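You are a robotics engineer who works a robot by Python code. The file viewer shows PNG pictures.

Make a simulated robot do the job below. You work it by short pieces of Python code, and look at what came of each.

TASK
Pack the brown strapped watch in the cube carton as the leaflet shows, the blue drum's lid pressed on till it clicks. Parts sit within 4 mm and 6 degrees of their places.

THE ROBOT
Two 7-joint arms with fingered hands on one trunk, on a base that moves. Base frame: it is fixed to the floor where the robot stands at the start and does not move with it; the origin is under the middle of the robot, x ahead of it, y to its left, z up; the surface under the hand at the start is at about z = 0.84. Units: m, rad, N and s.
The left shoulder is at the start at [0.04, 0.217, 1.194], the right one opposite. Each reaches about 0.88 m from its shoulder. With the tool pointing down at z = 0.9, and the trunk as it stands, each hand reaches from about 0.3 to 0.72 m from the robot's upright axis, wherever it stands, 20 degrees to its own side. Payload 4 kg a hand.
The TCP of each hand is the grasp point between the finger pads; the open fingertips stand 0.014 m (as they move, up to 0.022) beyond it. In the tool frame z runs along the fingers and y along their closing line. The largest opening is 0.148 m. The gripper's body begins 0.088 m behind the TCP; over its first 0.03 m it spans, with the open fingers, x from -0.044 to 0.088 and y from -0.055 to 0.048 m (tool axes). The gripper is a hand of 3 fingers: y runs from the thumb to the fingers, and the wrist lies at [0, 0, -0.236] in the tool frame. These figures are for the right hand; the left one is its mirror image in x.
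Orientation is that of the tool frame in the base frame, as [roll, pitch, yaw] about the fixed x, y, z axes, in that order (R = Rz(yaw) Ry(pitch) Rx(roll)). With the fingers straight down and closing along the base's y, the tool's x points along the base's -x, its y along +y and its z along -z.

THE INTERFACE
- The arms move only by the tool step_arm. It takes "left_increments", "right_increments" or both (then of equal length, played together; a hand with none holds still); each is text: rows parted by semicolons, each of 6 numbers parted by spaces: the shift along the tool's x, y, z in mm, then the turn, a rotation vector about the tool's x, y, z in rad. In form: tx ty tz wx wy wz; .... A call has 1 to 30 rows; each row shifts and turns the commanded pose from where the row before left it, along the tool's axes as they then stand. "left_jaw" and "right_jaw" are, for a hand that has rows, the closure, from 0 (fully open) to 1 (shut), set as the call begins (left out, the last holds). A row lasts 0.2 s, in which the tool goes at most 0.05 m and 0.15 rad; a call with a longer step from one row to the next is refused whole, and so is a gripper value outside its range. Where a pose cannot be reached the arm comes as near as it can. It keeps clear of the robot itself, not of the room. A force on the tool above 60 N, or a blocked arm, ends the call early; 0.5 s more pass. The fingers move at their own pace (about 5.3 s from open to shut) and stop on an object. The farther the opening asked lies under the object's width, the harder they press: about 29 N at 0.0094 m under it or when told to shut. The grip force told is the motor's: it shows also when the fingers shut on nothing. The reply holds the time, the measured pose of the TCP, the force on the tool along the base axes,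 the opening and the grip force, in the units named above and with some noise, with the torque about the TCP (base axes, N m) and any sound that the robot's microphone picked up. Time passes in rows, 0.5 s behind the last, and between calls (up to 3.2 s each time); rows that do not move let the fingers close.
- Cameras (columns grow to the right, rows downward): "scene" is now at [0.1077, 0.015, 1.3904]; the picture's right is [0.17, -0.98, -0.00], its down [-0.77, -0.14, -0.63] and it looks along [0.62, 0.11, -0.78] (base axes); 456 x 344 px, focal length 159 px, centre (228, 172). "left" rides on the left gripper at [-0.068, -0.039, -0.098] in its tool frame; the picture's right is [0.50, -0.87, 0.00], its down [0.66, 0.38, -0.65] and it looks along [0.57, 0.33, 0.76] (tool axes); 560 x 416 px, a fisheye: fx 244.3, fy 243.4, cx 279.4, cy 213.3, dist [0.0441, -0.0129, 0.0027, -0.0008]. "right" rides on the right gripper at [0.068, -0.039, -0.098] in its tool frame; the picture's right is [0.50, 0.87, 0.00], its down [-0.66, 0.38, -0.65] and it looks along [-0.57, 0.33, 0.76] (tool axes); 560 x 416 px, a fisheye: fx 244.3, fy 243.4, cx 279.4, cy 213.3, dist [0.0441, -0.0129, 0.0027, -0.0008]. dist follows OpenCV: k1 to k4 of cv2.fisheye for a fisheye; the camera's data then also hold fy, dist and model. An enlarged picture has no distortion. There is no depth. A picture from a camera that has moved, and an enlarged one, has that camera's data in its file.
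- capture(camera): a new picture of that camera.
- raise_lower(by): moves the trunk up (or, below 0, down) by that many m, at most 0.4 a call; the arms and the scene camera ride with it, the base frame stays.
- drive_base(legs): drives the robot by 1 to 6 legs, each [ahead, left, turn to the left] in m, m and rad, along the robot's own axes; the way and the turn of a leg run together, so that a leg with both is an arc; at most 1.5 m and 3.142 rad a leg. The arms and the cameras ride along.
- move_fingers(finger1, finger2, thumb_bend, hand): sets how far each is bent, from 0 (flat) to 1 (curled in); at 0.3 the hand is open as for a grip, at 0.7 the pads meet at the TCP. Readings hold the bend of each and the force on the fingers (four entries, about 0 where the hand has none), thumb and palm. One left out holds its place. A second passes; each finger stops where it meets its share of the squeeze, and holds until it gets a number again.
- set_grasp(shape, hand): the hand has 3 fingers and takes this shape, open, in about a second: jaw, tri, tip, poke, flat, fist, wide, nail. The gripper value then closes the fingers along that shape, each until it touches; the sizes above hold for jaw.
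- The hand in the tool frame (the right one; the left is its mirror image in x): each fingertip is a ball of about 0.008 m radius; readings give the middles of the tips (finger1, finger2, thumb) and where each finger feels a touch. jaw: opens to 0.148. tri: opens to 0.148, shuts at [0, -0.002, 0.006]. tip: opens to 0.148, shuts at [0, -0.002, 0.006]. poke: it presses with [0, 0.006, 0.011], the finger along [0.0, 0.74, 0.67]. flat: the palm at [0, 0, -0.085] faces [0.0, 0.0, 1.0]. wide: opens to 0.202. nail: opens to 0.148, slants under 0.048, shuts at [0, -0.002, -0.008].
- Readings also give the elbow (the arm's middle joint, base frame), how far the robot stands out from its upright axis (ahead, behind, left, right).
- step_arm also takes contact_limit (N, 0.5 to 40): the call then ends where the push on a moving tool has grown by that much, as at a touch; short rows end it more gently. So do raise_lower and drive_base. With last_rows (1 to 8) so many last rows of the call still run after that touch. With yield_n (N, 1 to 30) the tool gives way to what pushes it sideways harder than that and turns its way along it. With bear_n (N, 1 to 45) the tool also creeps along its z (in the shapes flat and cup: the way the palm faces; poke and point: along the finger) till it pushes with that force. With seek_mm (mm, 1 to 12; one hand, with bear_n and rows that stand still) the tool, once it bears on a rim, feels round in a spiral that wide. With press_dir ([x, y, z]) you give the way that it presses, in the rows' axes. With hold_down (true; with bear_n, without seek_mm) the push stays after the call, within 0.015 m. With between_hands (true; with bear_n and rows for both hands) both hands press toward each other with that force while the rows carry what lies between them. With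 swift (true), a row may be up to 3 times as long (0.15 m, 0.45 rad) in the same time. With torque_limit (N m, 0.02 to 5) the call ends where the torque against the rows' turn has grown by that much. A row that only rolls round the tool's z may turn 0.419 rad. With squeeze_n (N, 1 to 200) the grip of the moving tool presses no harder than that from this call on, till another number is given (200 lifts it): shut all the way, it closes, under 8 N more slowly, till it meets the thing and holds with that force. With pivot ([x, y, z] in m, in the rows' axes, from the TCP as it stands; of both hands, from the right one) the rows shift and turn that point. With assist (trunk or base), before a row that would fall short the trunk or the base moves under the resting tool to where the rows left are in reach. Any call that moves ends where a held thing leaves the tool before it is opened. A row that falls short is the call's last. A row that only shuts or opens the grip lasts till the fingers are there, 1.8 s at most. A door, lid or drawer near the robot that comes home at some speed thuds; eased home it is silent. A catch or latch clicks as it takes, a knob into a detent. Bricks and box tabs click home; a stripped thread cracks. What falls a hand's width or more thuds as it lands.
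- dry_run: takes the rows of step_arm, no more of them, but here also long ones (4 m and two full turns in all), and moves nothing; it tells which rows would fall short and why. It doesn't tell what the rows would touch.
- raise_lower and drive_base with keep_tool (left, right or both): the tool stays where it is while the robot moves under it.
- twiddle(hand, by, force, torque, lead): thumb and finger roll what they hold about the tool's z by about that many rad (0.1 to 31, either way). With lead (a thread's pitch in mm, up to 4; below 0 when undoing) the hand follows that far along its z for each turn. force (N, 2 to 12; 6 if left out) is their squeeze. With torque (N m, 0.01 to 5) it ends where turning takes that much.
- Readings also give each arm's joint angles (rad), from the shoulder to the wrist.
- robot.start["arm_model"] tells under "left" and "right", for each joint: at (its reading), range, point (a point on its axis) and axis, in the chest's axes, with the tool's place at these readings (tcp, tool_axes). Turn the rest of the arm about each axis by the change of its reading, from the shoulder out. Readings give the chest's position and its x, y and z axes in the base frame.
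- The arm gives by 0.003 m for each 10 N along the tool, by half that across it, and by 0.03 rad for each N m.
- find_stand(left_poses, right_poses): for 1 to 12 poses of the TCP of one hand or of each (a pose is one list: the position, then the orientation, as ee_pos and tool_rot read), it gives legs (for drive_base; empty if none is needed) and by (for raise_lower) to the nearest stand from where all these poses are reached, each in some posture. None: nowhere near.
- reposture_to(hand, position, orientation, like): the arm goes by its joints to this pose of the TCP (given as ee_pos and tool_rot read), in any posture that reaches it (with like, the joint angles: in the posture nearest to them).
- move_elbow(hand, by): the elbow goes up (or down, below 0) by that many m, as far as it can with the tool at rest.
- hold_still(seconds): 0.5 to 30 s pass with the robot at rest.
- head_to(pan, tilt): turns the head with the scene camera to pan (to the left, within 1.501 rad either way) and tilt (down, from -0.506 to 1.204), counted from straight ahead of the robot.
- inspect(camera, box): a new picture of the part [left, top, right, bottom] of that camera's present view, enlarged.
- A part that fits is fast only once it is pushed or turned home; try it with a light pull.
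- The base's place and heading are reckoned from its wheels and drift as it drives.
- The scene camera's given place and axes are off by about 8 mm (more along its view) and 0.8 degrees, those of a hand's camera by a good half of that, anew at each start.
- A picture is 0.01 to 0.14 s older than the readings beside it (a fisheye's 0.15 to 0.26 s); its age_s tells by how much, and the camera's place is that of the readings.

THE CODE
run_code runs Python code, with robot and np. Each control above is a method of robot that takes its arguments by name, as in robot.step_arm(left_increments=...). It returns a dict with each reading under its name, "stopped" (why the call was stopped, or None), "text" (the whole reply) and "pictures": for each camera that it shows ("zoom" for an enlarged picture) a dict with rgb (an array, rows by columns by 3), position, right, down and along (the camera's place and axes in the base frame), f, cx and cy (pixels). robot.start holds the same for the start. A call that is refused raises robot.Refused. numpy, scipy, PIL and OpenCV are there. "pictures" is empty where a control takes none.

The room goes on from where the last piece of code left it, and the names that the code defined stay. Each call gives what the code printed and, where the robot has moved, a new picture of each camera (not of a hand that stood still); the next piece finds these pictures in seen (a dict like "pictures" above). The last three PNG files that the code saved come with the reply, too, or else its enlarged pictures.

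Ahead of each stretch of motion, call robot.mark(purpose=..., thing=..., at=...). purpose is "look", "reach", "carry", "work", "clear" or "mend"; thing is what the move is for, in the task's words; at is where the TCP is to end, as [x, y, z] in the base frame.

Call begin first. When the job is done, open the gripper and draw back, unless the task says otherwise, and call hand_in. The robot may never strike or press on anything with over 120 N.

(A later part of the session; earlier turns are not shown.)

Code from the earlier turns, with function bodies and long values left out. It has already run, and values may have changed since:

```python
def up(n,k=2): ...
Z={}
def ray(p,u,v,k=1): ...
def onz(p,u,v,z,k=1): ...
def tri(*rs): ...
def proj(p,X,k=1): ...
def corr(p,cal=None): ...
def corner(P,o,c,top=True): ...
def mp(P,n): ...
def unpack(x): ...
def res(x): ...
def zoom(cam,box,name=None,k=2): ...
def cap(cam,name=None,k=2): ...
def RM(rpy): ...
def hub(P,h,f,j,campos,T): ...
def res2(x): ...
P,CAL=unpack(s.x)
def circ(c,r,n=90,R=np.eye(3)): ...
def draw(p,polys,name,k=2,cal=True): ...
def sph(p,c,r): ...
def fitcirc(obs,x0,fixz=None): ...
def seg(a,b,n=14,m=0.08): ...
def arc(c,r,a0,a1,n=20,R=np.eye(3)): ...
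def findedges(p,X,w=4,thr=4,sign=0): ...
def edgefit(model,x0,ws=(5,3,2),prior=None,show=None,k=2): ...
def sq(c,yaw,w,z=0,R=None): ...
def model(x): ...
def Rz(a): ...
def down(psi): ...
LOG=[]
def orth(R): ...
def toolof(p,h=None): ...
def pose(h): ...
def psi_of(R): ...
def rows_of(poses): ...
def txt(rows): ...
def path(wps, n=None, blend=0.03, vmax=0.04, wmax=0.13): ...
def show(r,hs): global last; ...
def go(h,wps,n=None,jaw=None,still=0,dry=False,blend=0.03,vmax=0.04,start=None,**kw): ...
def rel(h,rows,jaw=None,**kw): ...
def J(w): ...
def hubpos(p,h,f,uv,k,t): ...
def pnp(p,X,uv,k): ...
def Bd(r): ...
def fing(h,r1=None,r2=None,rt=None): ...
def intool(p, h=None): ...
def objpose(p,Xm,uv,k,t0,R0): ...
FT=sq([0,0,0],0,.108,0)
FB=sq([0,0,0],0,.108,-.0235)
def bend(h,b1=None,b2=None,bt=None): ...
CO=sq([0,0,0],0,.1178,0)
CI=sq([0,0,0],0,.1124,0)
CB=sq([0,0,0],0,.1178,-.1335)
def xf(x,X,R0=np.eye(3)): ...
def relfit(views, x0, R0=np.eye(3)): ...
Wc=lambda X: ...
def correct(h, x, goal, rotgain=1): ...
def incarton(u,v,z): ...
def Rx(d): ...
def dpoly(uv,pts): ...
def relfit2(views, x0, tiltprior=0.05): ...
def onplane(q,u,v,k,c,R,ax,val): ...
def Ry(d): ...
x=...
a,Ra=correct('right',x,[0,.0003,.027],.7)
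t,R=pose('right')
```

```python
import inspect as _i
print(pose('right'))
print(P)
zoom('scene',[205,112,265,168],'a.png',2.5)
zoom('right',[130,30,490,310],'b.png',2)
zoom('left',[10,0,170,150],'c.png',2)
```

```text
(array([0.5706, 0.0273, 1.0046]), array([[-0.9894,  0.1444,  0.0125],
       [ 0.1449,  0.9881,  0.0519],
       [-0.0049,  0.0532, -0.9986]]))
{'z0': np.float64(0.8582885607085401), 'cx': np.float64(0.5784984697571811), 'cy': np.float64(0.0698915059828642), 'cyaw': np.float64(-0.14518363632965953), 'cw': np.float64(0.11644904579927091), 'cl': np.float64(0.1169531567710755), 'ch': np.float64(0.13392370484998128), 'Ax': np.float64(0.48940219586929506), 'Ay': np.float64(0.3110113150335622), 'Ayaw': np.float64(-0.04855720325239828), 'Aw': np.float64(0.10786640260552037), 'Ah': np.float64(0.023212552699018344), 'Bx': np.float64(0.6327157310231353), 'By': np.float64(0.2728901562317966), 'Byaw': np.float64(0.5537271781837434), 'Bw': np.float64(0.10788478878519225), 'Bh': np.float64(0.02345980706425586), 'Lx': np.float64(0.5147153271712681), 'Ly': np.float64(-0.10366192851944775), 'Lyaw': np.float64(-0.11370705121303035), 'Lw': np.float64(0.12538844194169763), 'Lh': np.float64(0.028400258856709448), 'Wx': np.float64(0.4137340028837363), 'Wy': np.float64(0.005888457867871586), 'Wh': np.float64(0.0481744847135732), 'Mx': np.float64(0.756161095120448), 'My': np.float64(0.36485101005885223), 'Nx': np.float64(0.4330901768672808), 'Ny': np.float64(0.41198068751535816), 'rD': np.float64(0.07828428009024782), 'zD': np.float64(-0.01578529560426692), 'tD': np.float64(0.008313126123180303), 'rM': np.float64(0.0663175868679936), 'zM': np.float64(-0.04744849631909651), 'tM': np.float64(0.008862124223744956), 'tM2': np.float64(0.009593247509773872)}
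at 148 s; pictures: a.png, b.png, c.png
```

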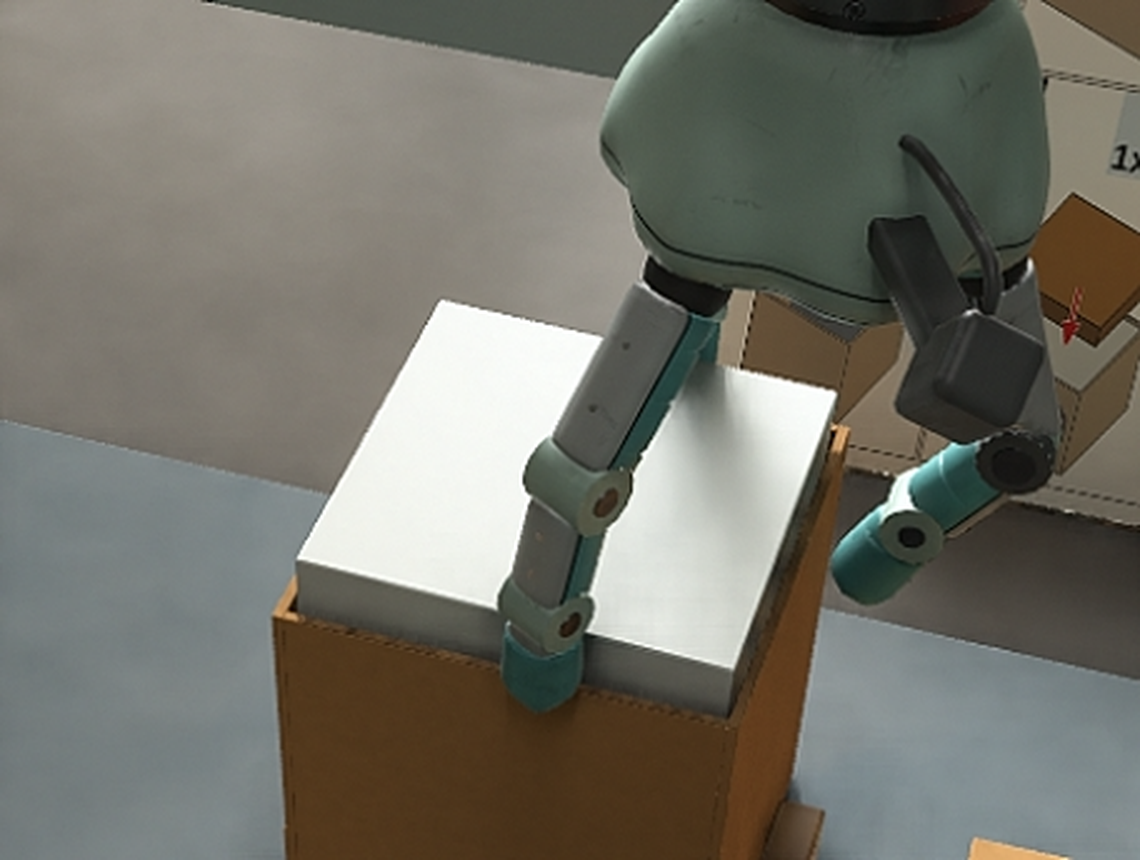

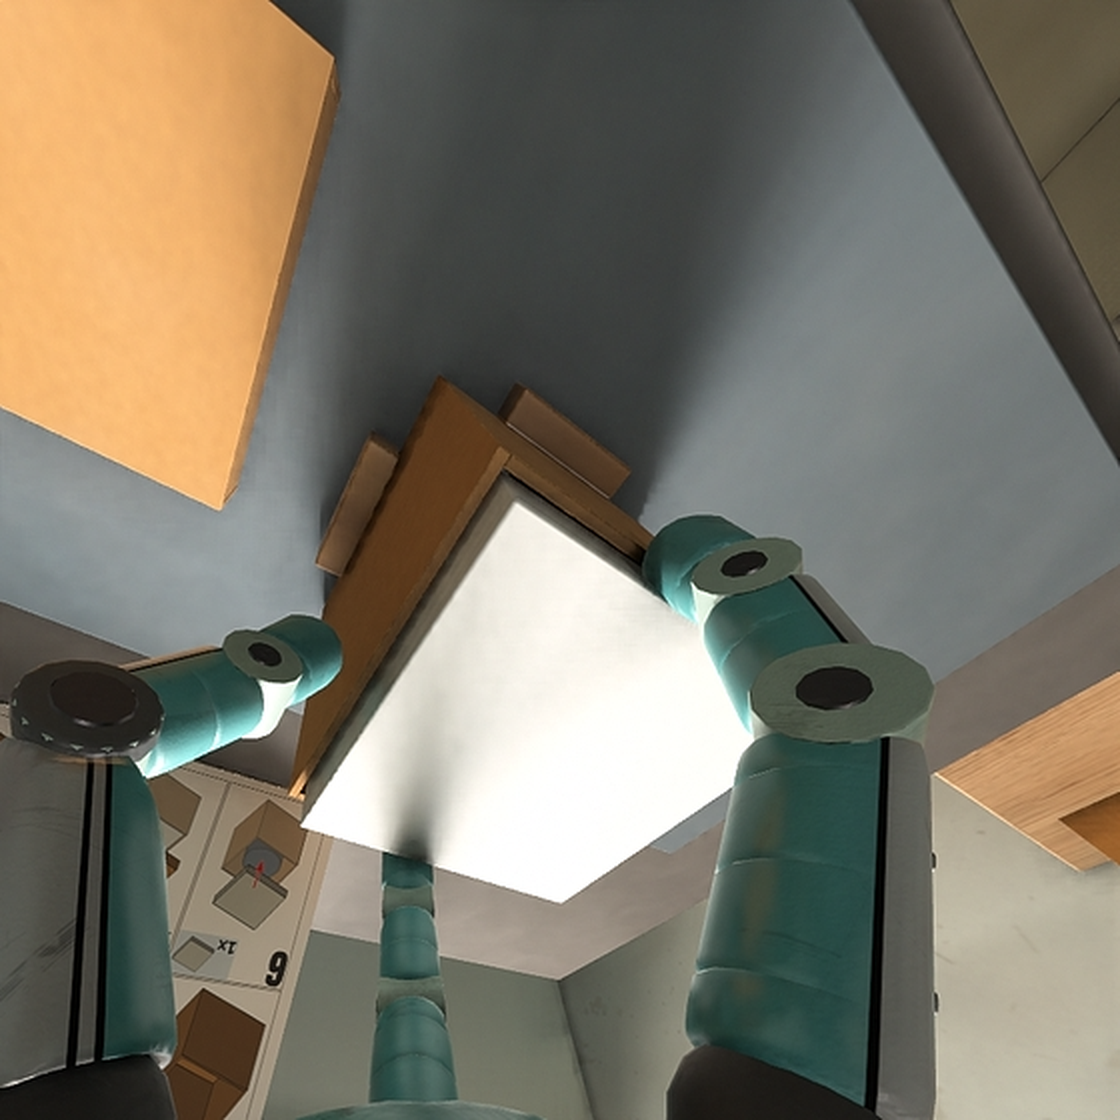

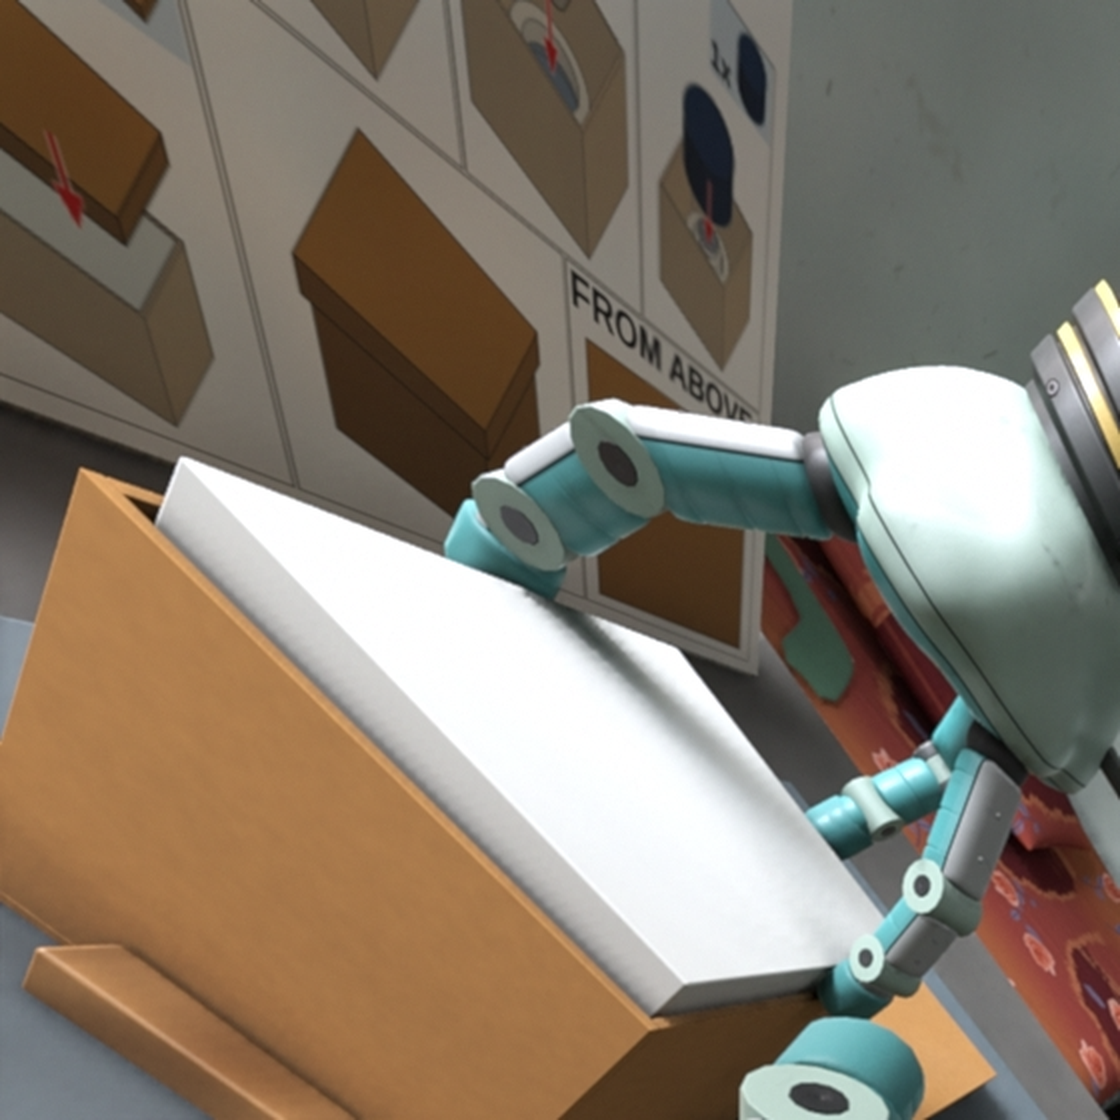

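```python
for L in LOG[-4:]:
    print(L['clock'],L['right_ee_pos'],L['right_bend'],L['right_finger forces'],L['right_fingertips'],L['right_contact_force'])
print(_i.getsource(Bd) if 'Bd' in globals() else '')
for r_ in (.03,.06,.07,.075,.078,.082,.09,.1): print(r_,Bd(r_))
print(last['text'])
```

```text
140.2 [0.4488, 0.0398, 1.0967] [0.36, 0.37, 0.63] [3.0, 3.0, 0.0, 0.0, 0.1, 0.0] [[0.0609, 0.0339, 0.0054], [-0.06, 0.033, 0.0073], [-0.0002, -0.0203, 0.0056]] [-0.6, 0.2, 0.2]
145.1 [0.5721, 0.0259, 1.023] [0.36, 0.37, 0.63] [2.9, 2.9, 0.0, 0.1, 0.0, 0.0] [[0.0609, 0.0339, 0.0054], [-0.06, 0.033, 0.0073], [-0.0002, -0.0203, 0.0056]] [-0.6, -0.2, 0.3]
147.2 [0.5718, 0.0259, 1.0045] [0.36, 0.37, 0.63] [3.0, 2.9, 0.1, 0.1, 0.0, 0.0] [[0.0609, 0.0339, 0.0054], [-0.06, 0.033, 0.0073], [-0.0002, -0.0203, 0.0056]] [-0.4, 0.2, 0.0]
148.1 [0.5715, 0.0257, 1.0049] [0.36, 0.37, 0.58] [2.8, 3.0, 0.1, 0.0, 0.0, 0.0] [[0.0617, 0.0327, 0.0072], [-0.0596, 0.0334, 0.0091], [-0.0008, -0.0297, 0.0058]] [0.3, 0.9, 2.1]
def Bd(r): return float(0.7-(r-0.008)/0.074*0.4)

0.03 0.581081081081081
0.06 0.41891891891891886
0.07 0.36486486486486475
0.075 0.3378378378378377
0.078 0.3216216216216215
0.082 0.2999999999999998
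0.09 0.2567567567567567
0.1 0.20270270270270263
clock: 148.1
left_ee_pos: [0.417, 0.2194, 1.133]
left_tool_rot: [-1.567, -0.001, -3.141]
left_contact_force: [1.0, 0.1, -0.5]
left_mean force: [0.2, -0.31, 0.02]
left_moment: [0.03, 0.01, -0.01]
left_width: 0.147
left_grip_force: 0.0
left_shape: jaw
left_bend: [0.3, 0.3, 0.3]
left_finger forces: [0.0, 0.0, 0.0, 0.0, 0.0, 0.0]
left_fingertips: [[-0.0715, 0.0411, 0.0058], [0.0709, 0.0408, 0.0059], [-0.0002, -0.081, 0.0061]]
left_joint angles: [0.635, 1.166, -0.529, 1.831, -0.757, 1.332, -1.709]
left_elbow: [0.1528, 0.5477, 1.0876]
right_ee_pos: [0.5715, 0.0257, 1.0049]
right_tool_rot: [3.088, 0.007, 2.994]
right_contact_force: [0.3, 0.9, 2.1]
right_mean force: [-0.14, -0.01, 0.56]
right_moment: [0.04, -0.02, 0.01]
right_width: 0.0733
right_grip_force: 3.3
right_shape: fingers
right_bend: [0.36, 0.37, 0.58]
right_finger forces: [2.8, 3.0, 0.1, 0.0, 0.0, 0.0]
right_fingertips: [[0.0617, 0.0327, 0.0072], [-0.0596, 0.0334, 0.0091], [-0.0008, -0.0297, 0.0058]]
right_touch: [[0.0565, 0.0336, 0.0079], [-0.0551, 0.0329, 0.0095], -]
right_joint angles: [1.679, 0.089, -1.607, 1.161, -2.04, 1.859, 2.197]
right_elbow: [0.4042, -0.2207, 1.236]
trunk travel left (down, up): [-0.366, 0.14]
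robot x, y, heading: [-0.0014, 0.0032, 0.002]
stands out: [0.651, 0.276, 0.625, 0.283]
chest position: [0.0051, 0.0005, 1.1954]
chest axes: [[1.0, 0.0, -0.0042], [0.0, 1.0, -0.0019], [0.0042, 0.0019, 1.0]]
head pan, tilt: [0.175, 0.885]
at 148 s; pictures: none, as the robot has not moved
```

```python
t,R=pose('right')
robot.mark(purpose='clear',thing='top foam',at=[float(v) for v in t])
r=fing('right',.082,.082,None)
zoom('scene',[205,112,265,168],'a.png',2.5)
zoom('right',[130,30,490,310],'b.png',2)
zoom('left',[10,0,170,150],'c.png',2)
```

```text
t 149.5 stopped: None []
right [0.5719, 0.0253, 1.0035] psi -8.4 F [0.4, -0.6, -0.7] M [-0.04, -0.02, -0.01] w 0.0829 g 0.1 bend [0.31, 0.32, 0.58] ff [0.0, 0.0, 0.1, 0.0, 0.0, 0.0]
  tips [[0.0678, 0.04, 0.0081], [-0.067, 0.0394, 0.0085], [-0.0008, -0.0297, 0.0058]] q [1.679, 0.087, -1.609, 1.161, -2.04, 1.859, 2.197] {'right_mean force': [-0.22, -0.34, 1.99]}
  radii [0.0787 0.0777 0.0297]
at 149 s; pictures: scene, right, a.png, b.png, c.png
```

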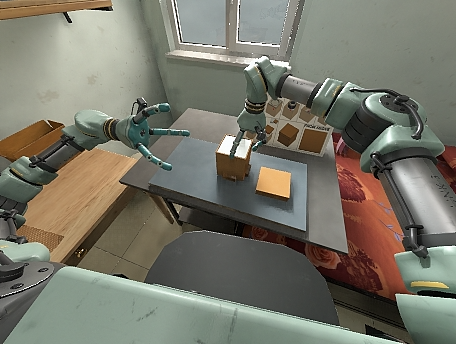

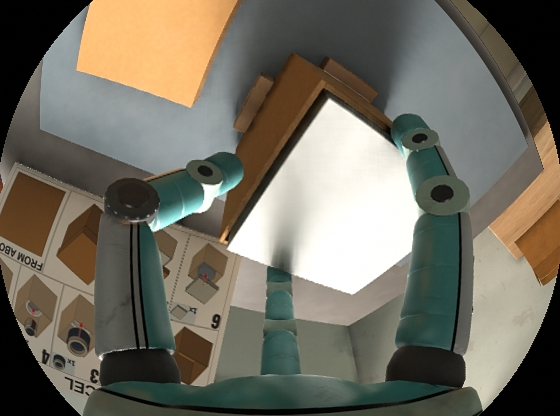

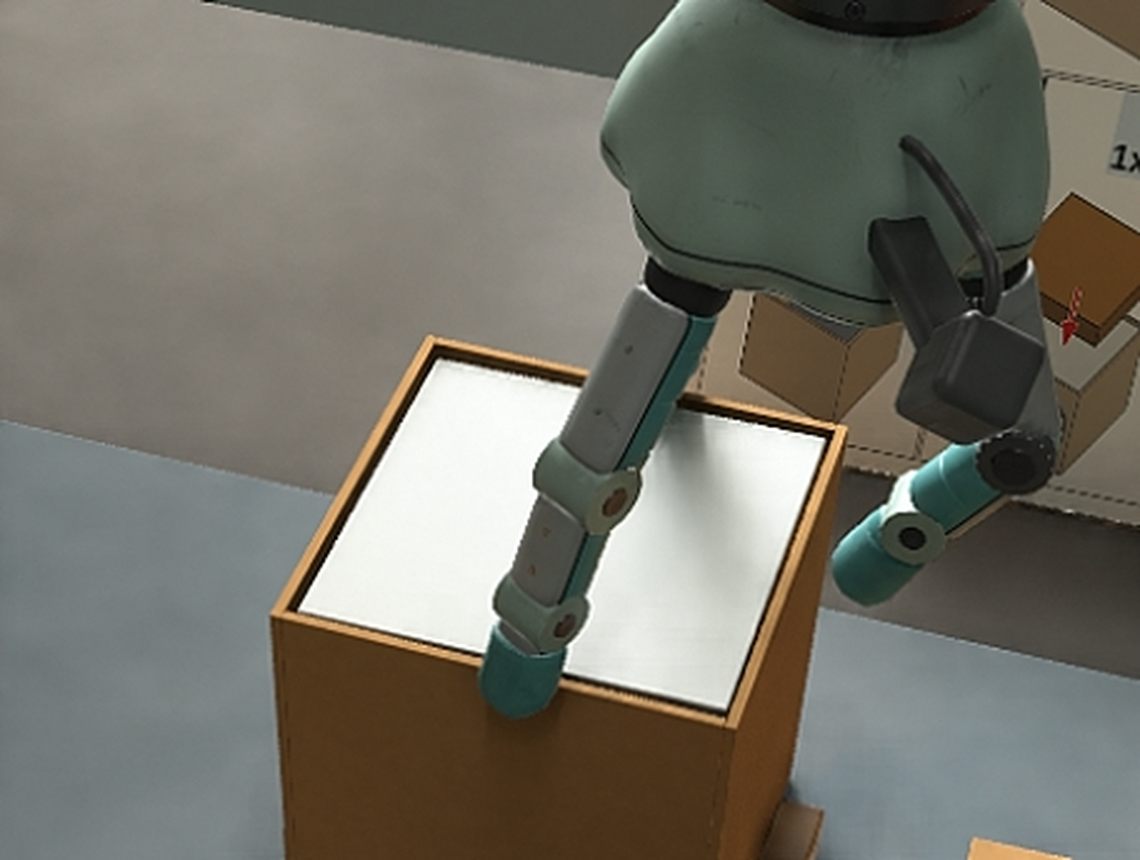

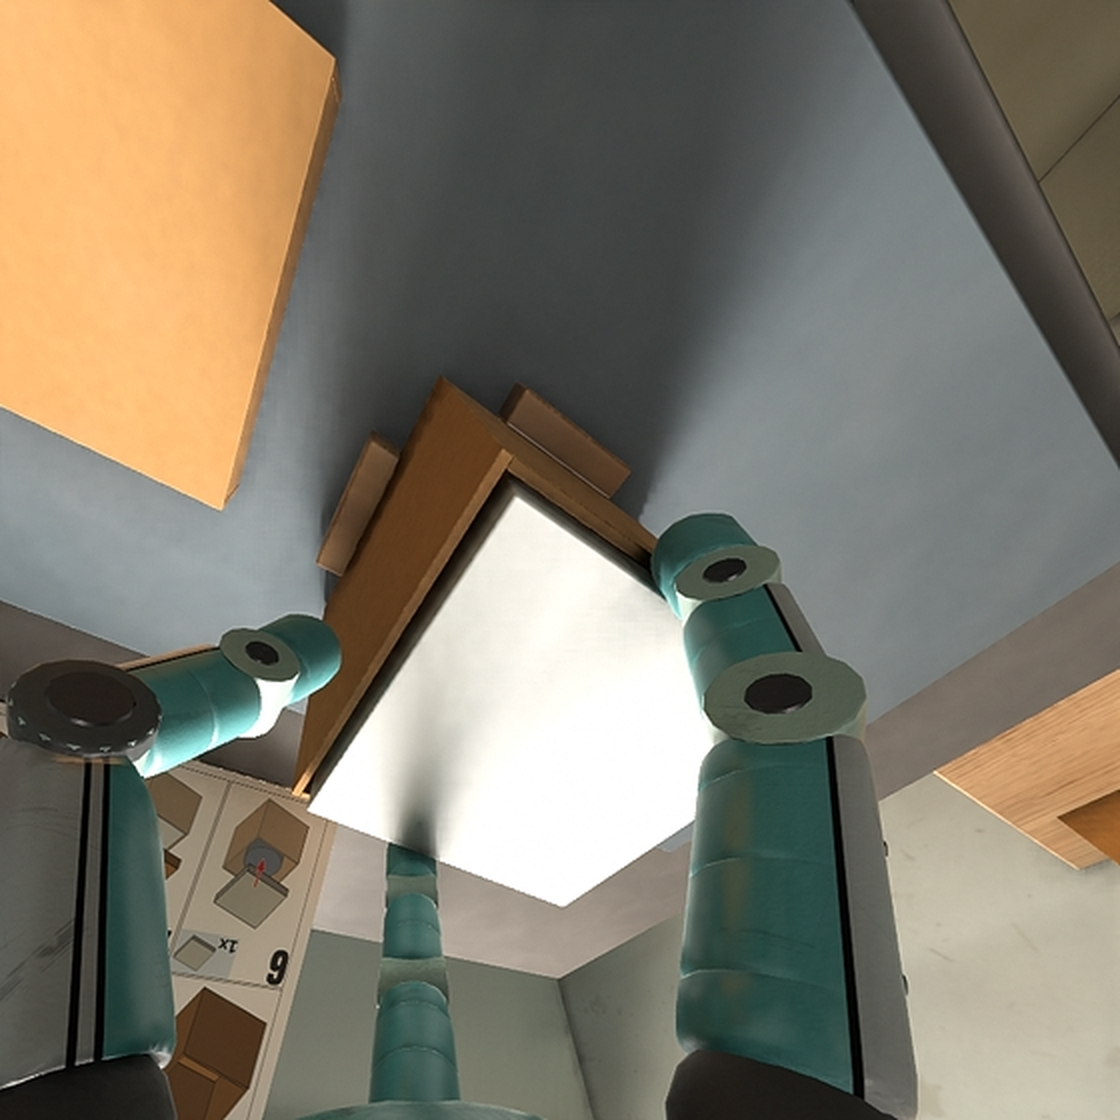

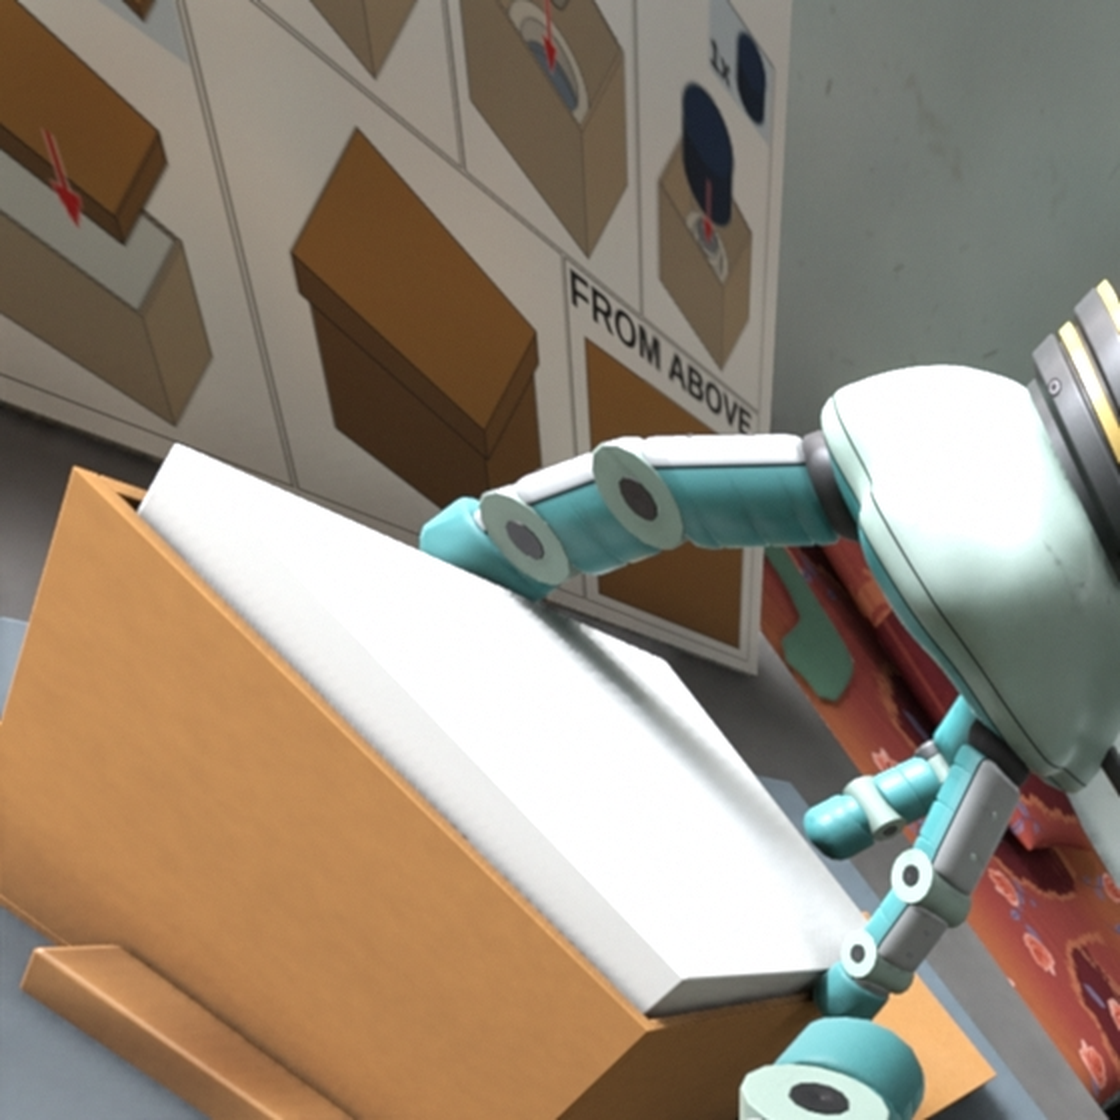

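```python
Z['f6']=zoom('scene',[215,130,255,165],'a.png',2.5)
Z['lid0']=zoom('scene',[248,160,300,205],'b.png',2.5)
Z['lid0r']=zoom('right',[60,0,260,130],'c.png',2)
```

```text
at 149 s; pictures: a.png, b.png, c.png
```

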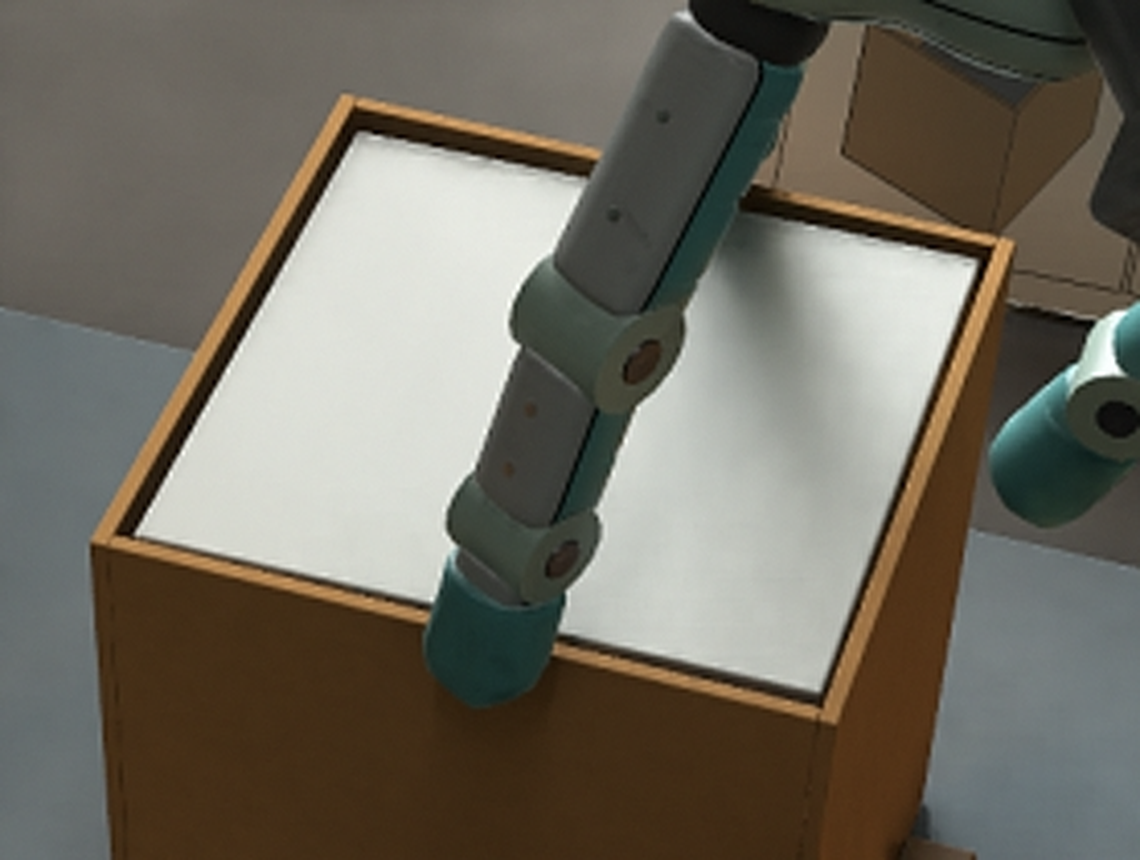

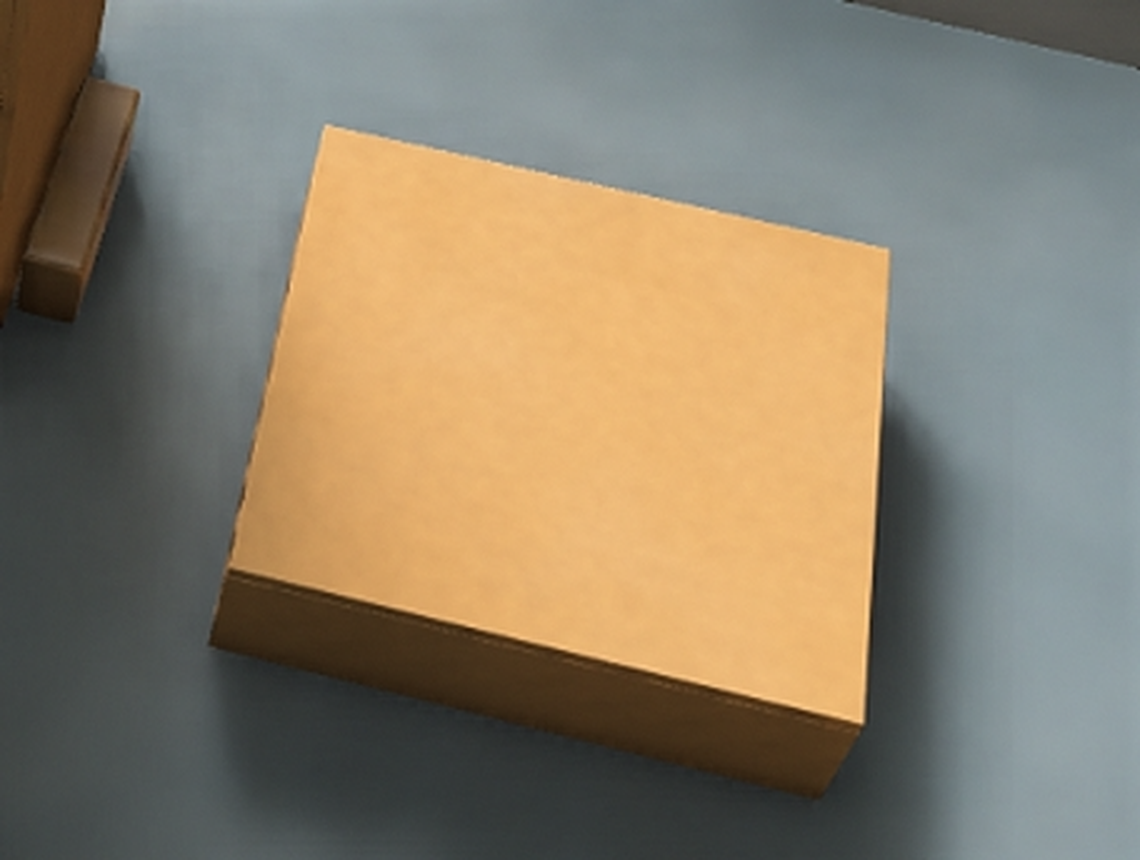

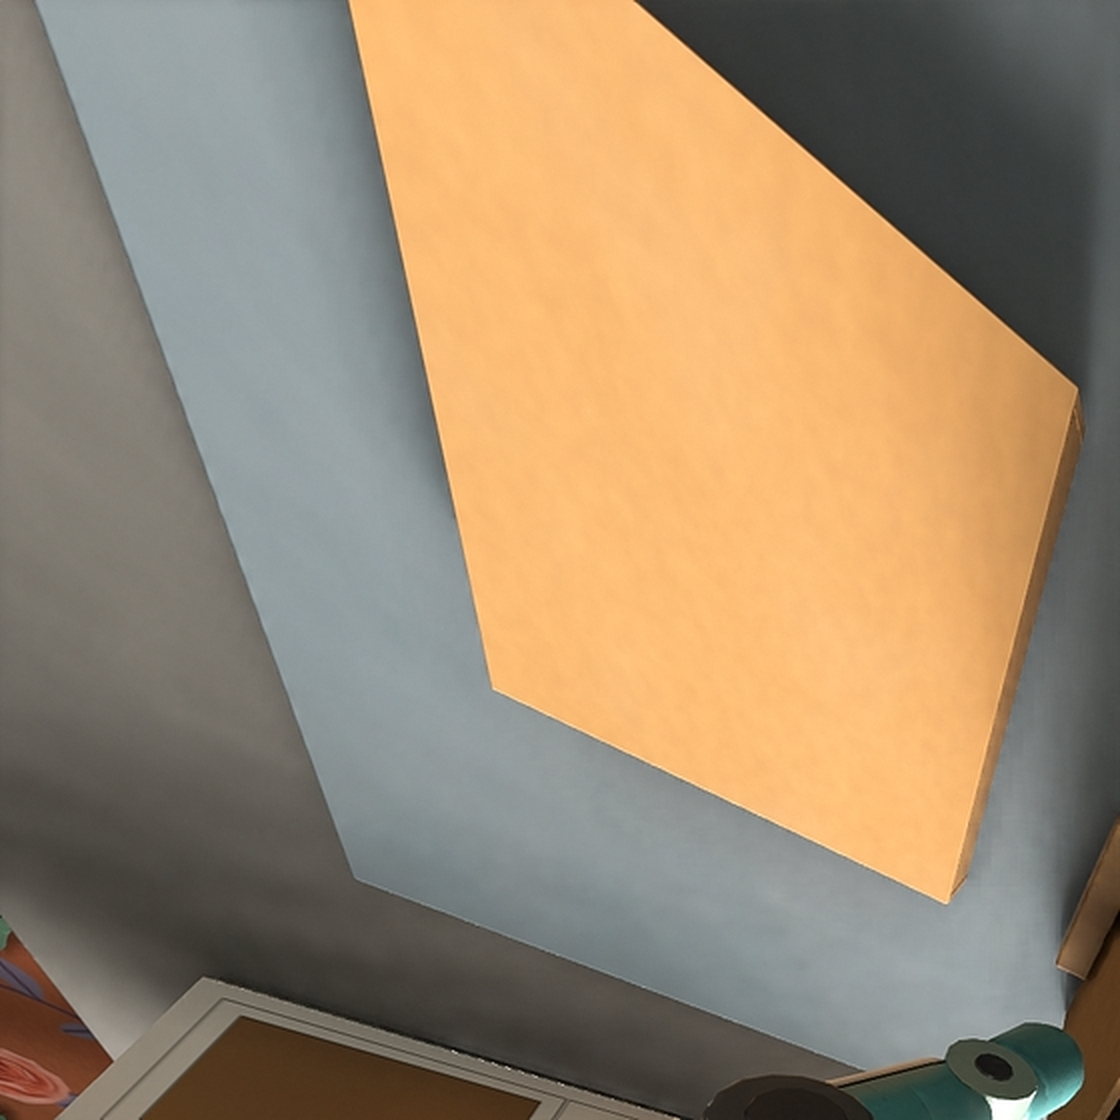

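```python
print(FT,CO)
x=relfit([(Z['f6'],2.5,CO[:4],[(343,94),(1015,241),(836,724),(91,543)],FT[:4],[(356,131),(977,260),(817,693),(134,535)])],[0,0,-.004])
zl=P['z0']+P['Lh']
pts=np.array([onz(corr(Z['lid0']),u,v,zl,2.5) for u,v in [(326,125),(889,251),(863,724),(229,567)]]);print(pts,pts.mean(0))
print([np.linalg.norm(pts[i]-pts[(i+1)%4]) for i in range(4)], np.degrees(np.arctan2(*((pts[0]+pts[1]-pts[2]-pts[3])[[1,0]]))))
print(np.array([onz(corr(Z['lid0r']),u,v,zl,2) for u,v in [(948,904),(493,689),(1077,388)]]))
print(np.array([onz(corr(Z['lid0']),u,v,P['z0'],2.5) for u,v in [(822,798),(209,645)]]))
```

```text
[[ 0.054  0.054  0.   ]
 [ 0.054 -0.054  0.   ]
 [-0.054 -0.054  0.   ]
 [-0.054  0.054  0.   ]
 [ 0.054  0.054  0.   ]] [[ 0.0589  0.0589  0.    ]
 [ 0.0589 -0.0589  0.    ]
 [-0.0589 -0.0589  0.    ]
 [-0.0589  0.0589  0.    ]
 [ 0.0589  0.0589  0.    ]]
obj in carton [-0.0001 -0.0001 -0.0013 -0.0056  0.0191  0.0086] sd [0.0011 0.0003 0.001  0.0042 0.0041 0.0028]
 cams [[ 0.0002  0.0007 -0.0012  0.0009  0.0009 -0.0042]]
 res [-0.5  0.2  0.4 -0.5  0.8  0.4 -0.6 -0.3  0.4  0.1 -0.4 -0.1  0.3  0.1 -0.3 -0.1  0.2  0.7 -1.2  0.2  0.2 -1.1]
[[ 0.5843 -0.0483  0.8867]
 [ 0.5694 -0.1724  0.8867]
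 [ 0.4456 -0.1584  0.8867]
 [ 0.4599 -0.034   0.8867]] [ 0.5148 -0.1033  0.8867]
[np.float64(0.12492724907188228), np.float64(0.12465478258810847), np.float64(0.12524967219647112), np.float64(0.1251730861807106)] -6.499376830608193
[[ 0.5843 -0.0472  0.8867]
 [ 0.5706 -0.1714  0.8867]
 [ 0.4604 -0.0336  0.8867]]
[[ 0.4451 -0.1588  0.8583]
 [ 0.4591 -0.034   0.8583]]
at 149 s; pictures: none, as the robot has not moved
```

```python
r=show(robot.set_grasp(shape='wide',hand='right'),['right'])
Lc=np.array([0.515,-0.103,P['z0']+P['Lh']]);RL=down(-6.5)
tL=Lc-RL@np.array([0,-0.006,0]);tL[2]=Lc[2]-0.002
print(tL)
t,R=pose('right')
robot.mark(purpose='reach',thing='carton lid',at=[float(v) for v in tL])
wps=[(t+[0,0,0.03],R),(np.r_[tL[:2]+[0.004,0.008],1.02],RL),(tL+[0,0,0.04],RL)]
go('right',wps,dry=True)
```

```text
t 150.4 stopped: None []
right [0.5718, 0.0252, 1.0039] psi -8.4 F [0.1, 0.9, -0.2] M [0.02, 0.01, 0.0] w 0.1945 g 0.0 bend [0.07, 0.05, 0.01] ff [0.0, 0.0, 0.0, 0.0, 0.1, 0.1]
  tips [[0.0933, 0.0542, -0.0103], [-0.0952, 0.0548, -0.0121], [0.0003, -0.1067, -0.0111]] q [1.679, 0.087, -1.609, 1.161, -2.04, 1.859, 2.197] {}
[ 0.5157 -0.097   0.8847]
9 every row is in reach
right fingertips at the last pose, as now bent (base frame): [[0.429, -0.034, 0.933], [0.616, -0.055, 0.935], [0.503, -0.205, 0.935]]
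at 150 s; pictures: scene, right
```

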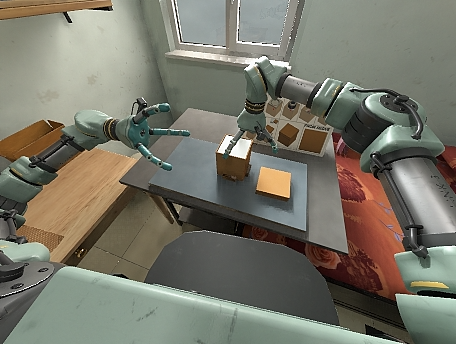

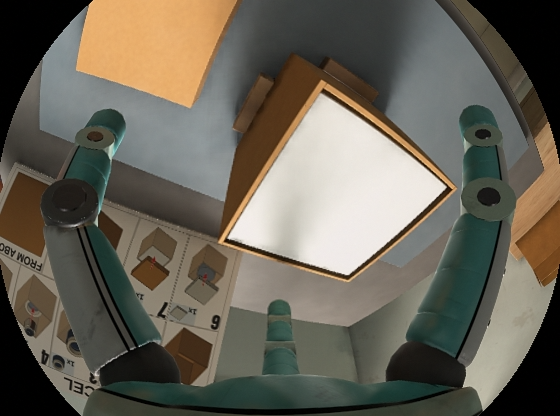

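```python
Z['f7s']=zoom('scene',[215,130,255,165],'a.png',2.5)
Z['f7r']=zoom('right',[205,60,470,300],'b.png',2)
Z['f7l']=zoom('left',[10,30,140,160],'c.png',2)
```

```text
at 150 s; pictures: a.png, b.png, c.png
```

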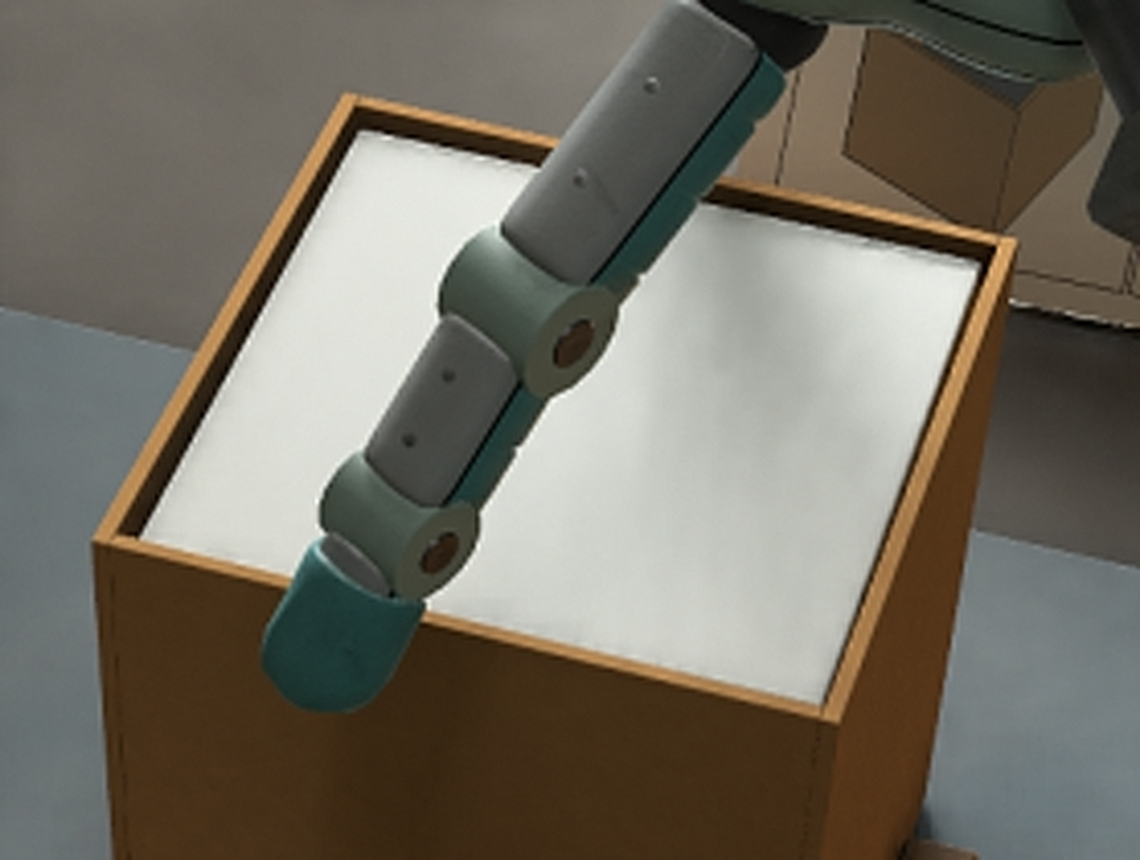

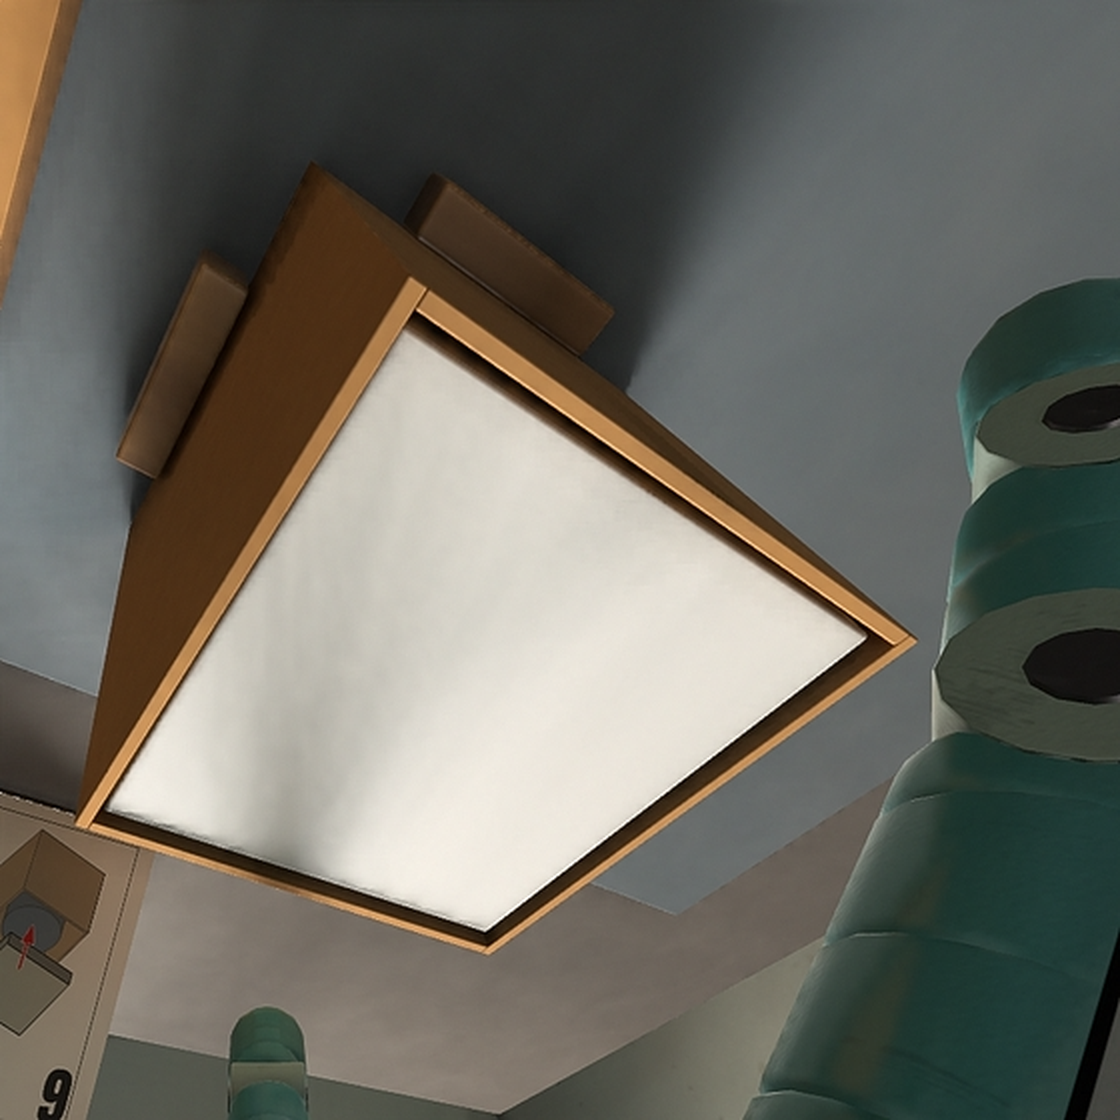

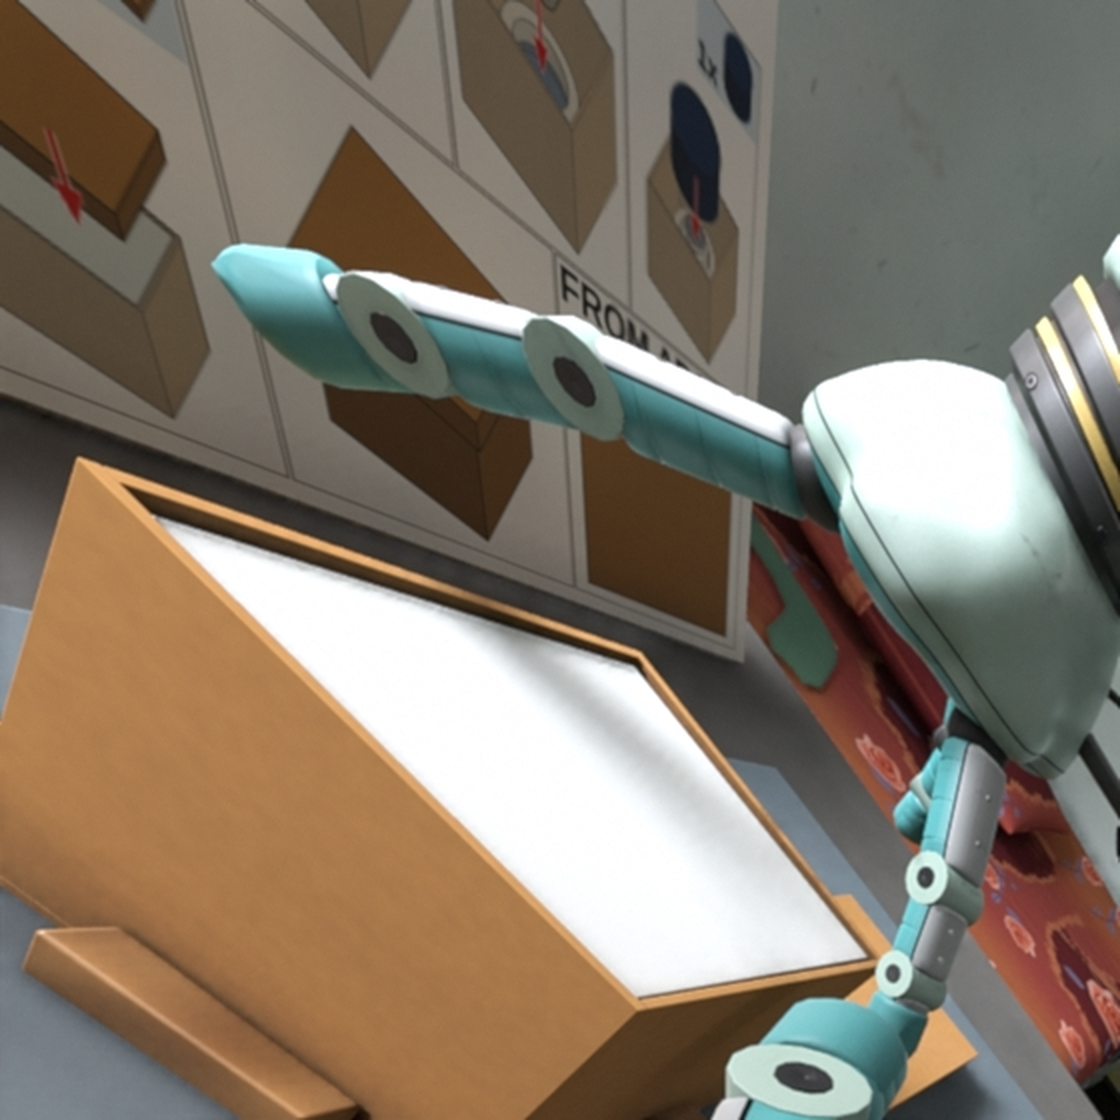

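```python
x=relfit([(Z['f7s'],2.5,CO[:4],[(345,93),(1018,239),(839,723),(93,541)],FT[:2],[(358,130),(980,263)]),
          (Z['f7r'],2,CO[:4],[(486,954),(76,825),(413,277),(917,640)],FT[:4],[(485,932),(106,809),(405,327),(867,635)])],[0,0,-.004])
if abs(x[2]+.0035)<.002 and np.abs(x[3:6]).max()<.03:
    r=go('right',wps,n=13,jaw=0.1,still=1)
    Z['l1r']=zoom('right',[130,30,490,310],'b.png',2)
    Z['l1s']=zoom('scene',[238,135,315,210],'a.png',2.5)
```

```text
obj in carton [-0.0001 -0.0005 -0.003   0.0063 -0.004   0.0124] sd [0.0002 0.0002 0.0003 0.0037 0.0048 0.0023]
 cams [[ 0.0001  0.0004 -0.0007  0.0009  0.0013 -0.0038]
 [ 0.0001  0.0013  0.0006 -0.0001 -0.0002 -0.0073]]
 res [-0.7  0.   0.  -0.2  0.7  0.1 -0.6  0.2  0.8 -0.2 -0.3 -0.   0.1  0.4 -0.7  0.2  0.3 -1.   1.3 -0.4 -0.9  0.  -0.1 -0.3 -0.5  0.9  1.  -0.7  0.3  0.2 -0.1
 -0.2 -0.3  0.5  0.   0.3  0.1 -0.  -0.  -0.9]
t 153.4 stopped: None ["right joints allow a turn about the tool's z of: [1.047, -5.411]"]
right [0.5143, -0.097, 0.924] psi -6.6 F [0.5, 0.0, 0.0] M [0.03, 0.0, -0.01] w 0.1788 g 0.0 bend [0.16, 0.15, 0.11] ff [0.0, 0.1, 0.0, 0.0, 0.0, 0.0]
  tips [[0.0853, 0.0506, -0.0055], [-0.0862, 0.0495, -0.0051], [0.0, -0.0994, -0.0049]] q [1.55, 0.442, -1.642, 1.639, -2.155, 1.803, 2.32] {"right joints allow a turn about the tool's z of": [1.047, -5.411]}
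at 153 s; pictures: scene, right, b.png, a.png
```

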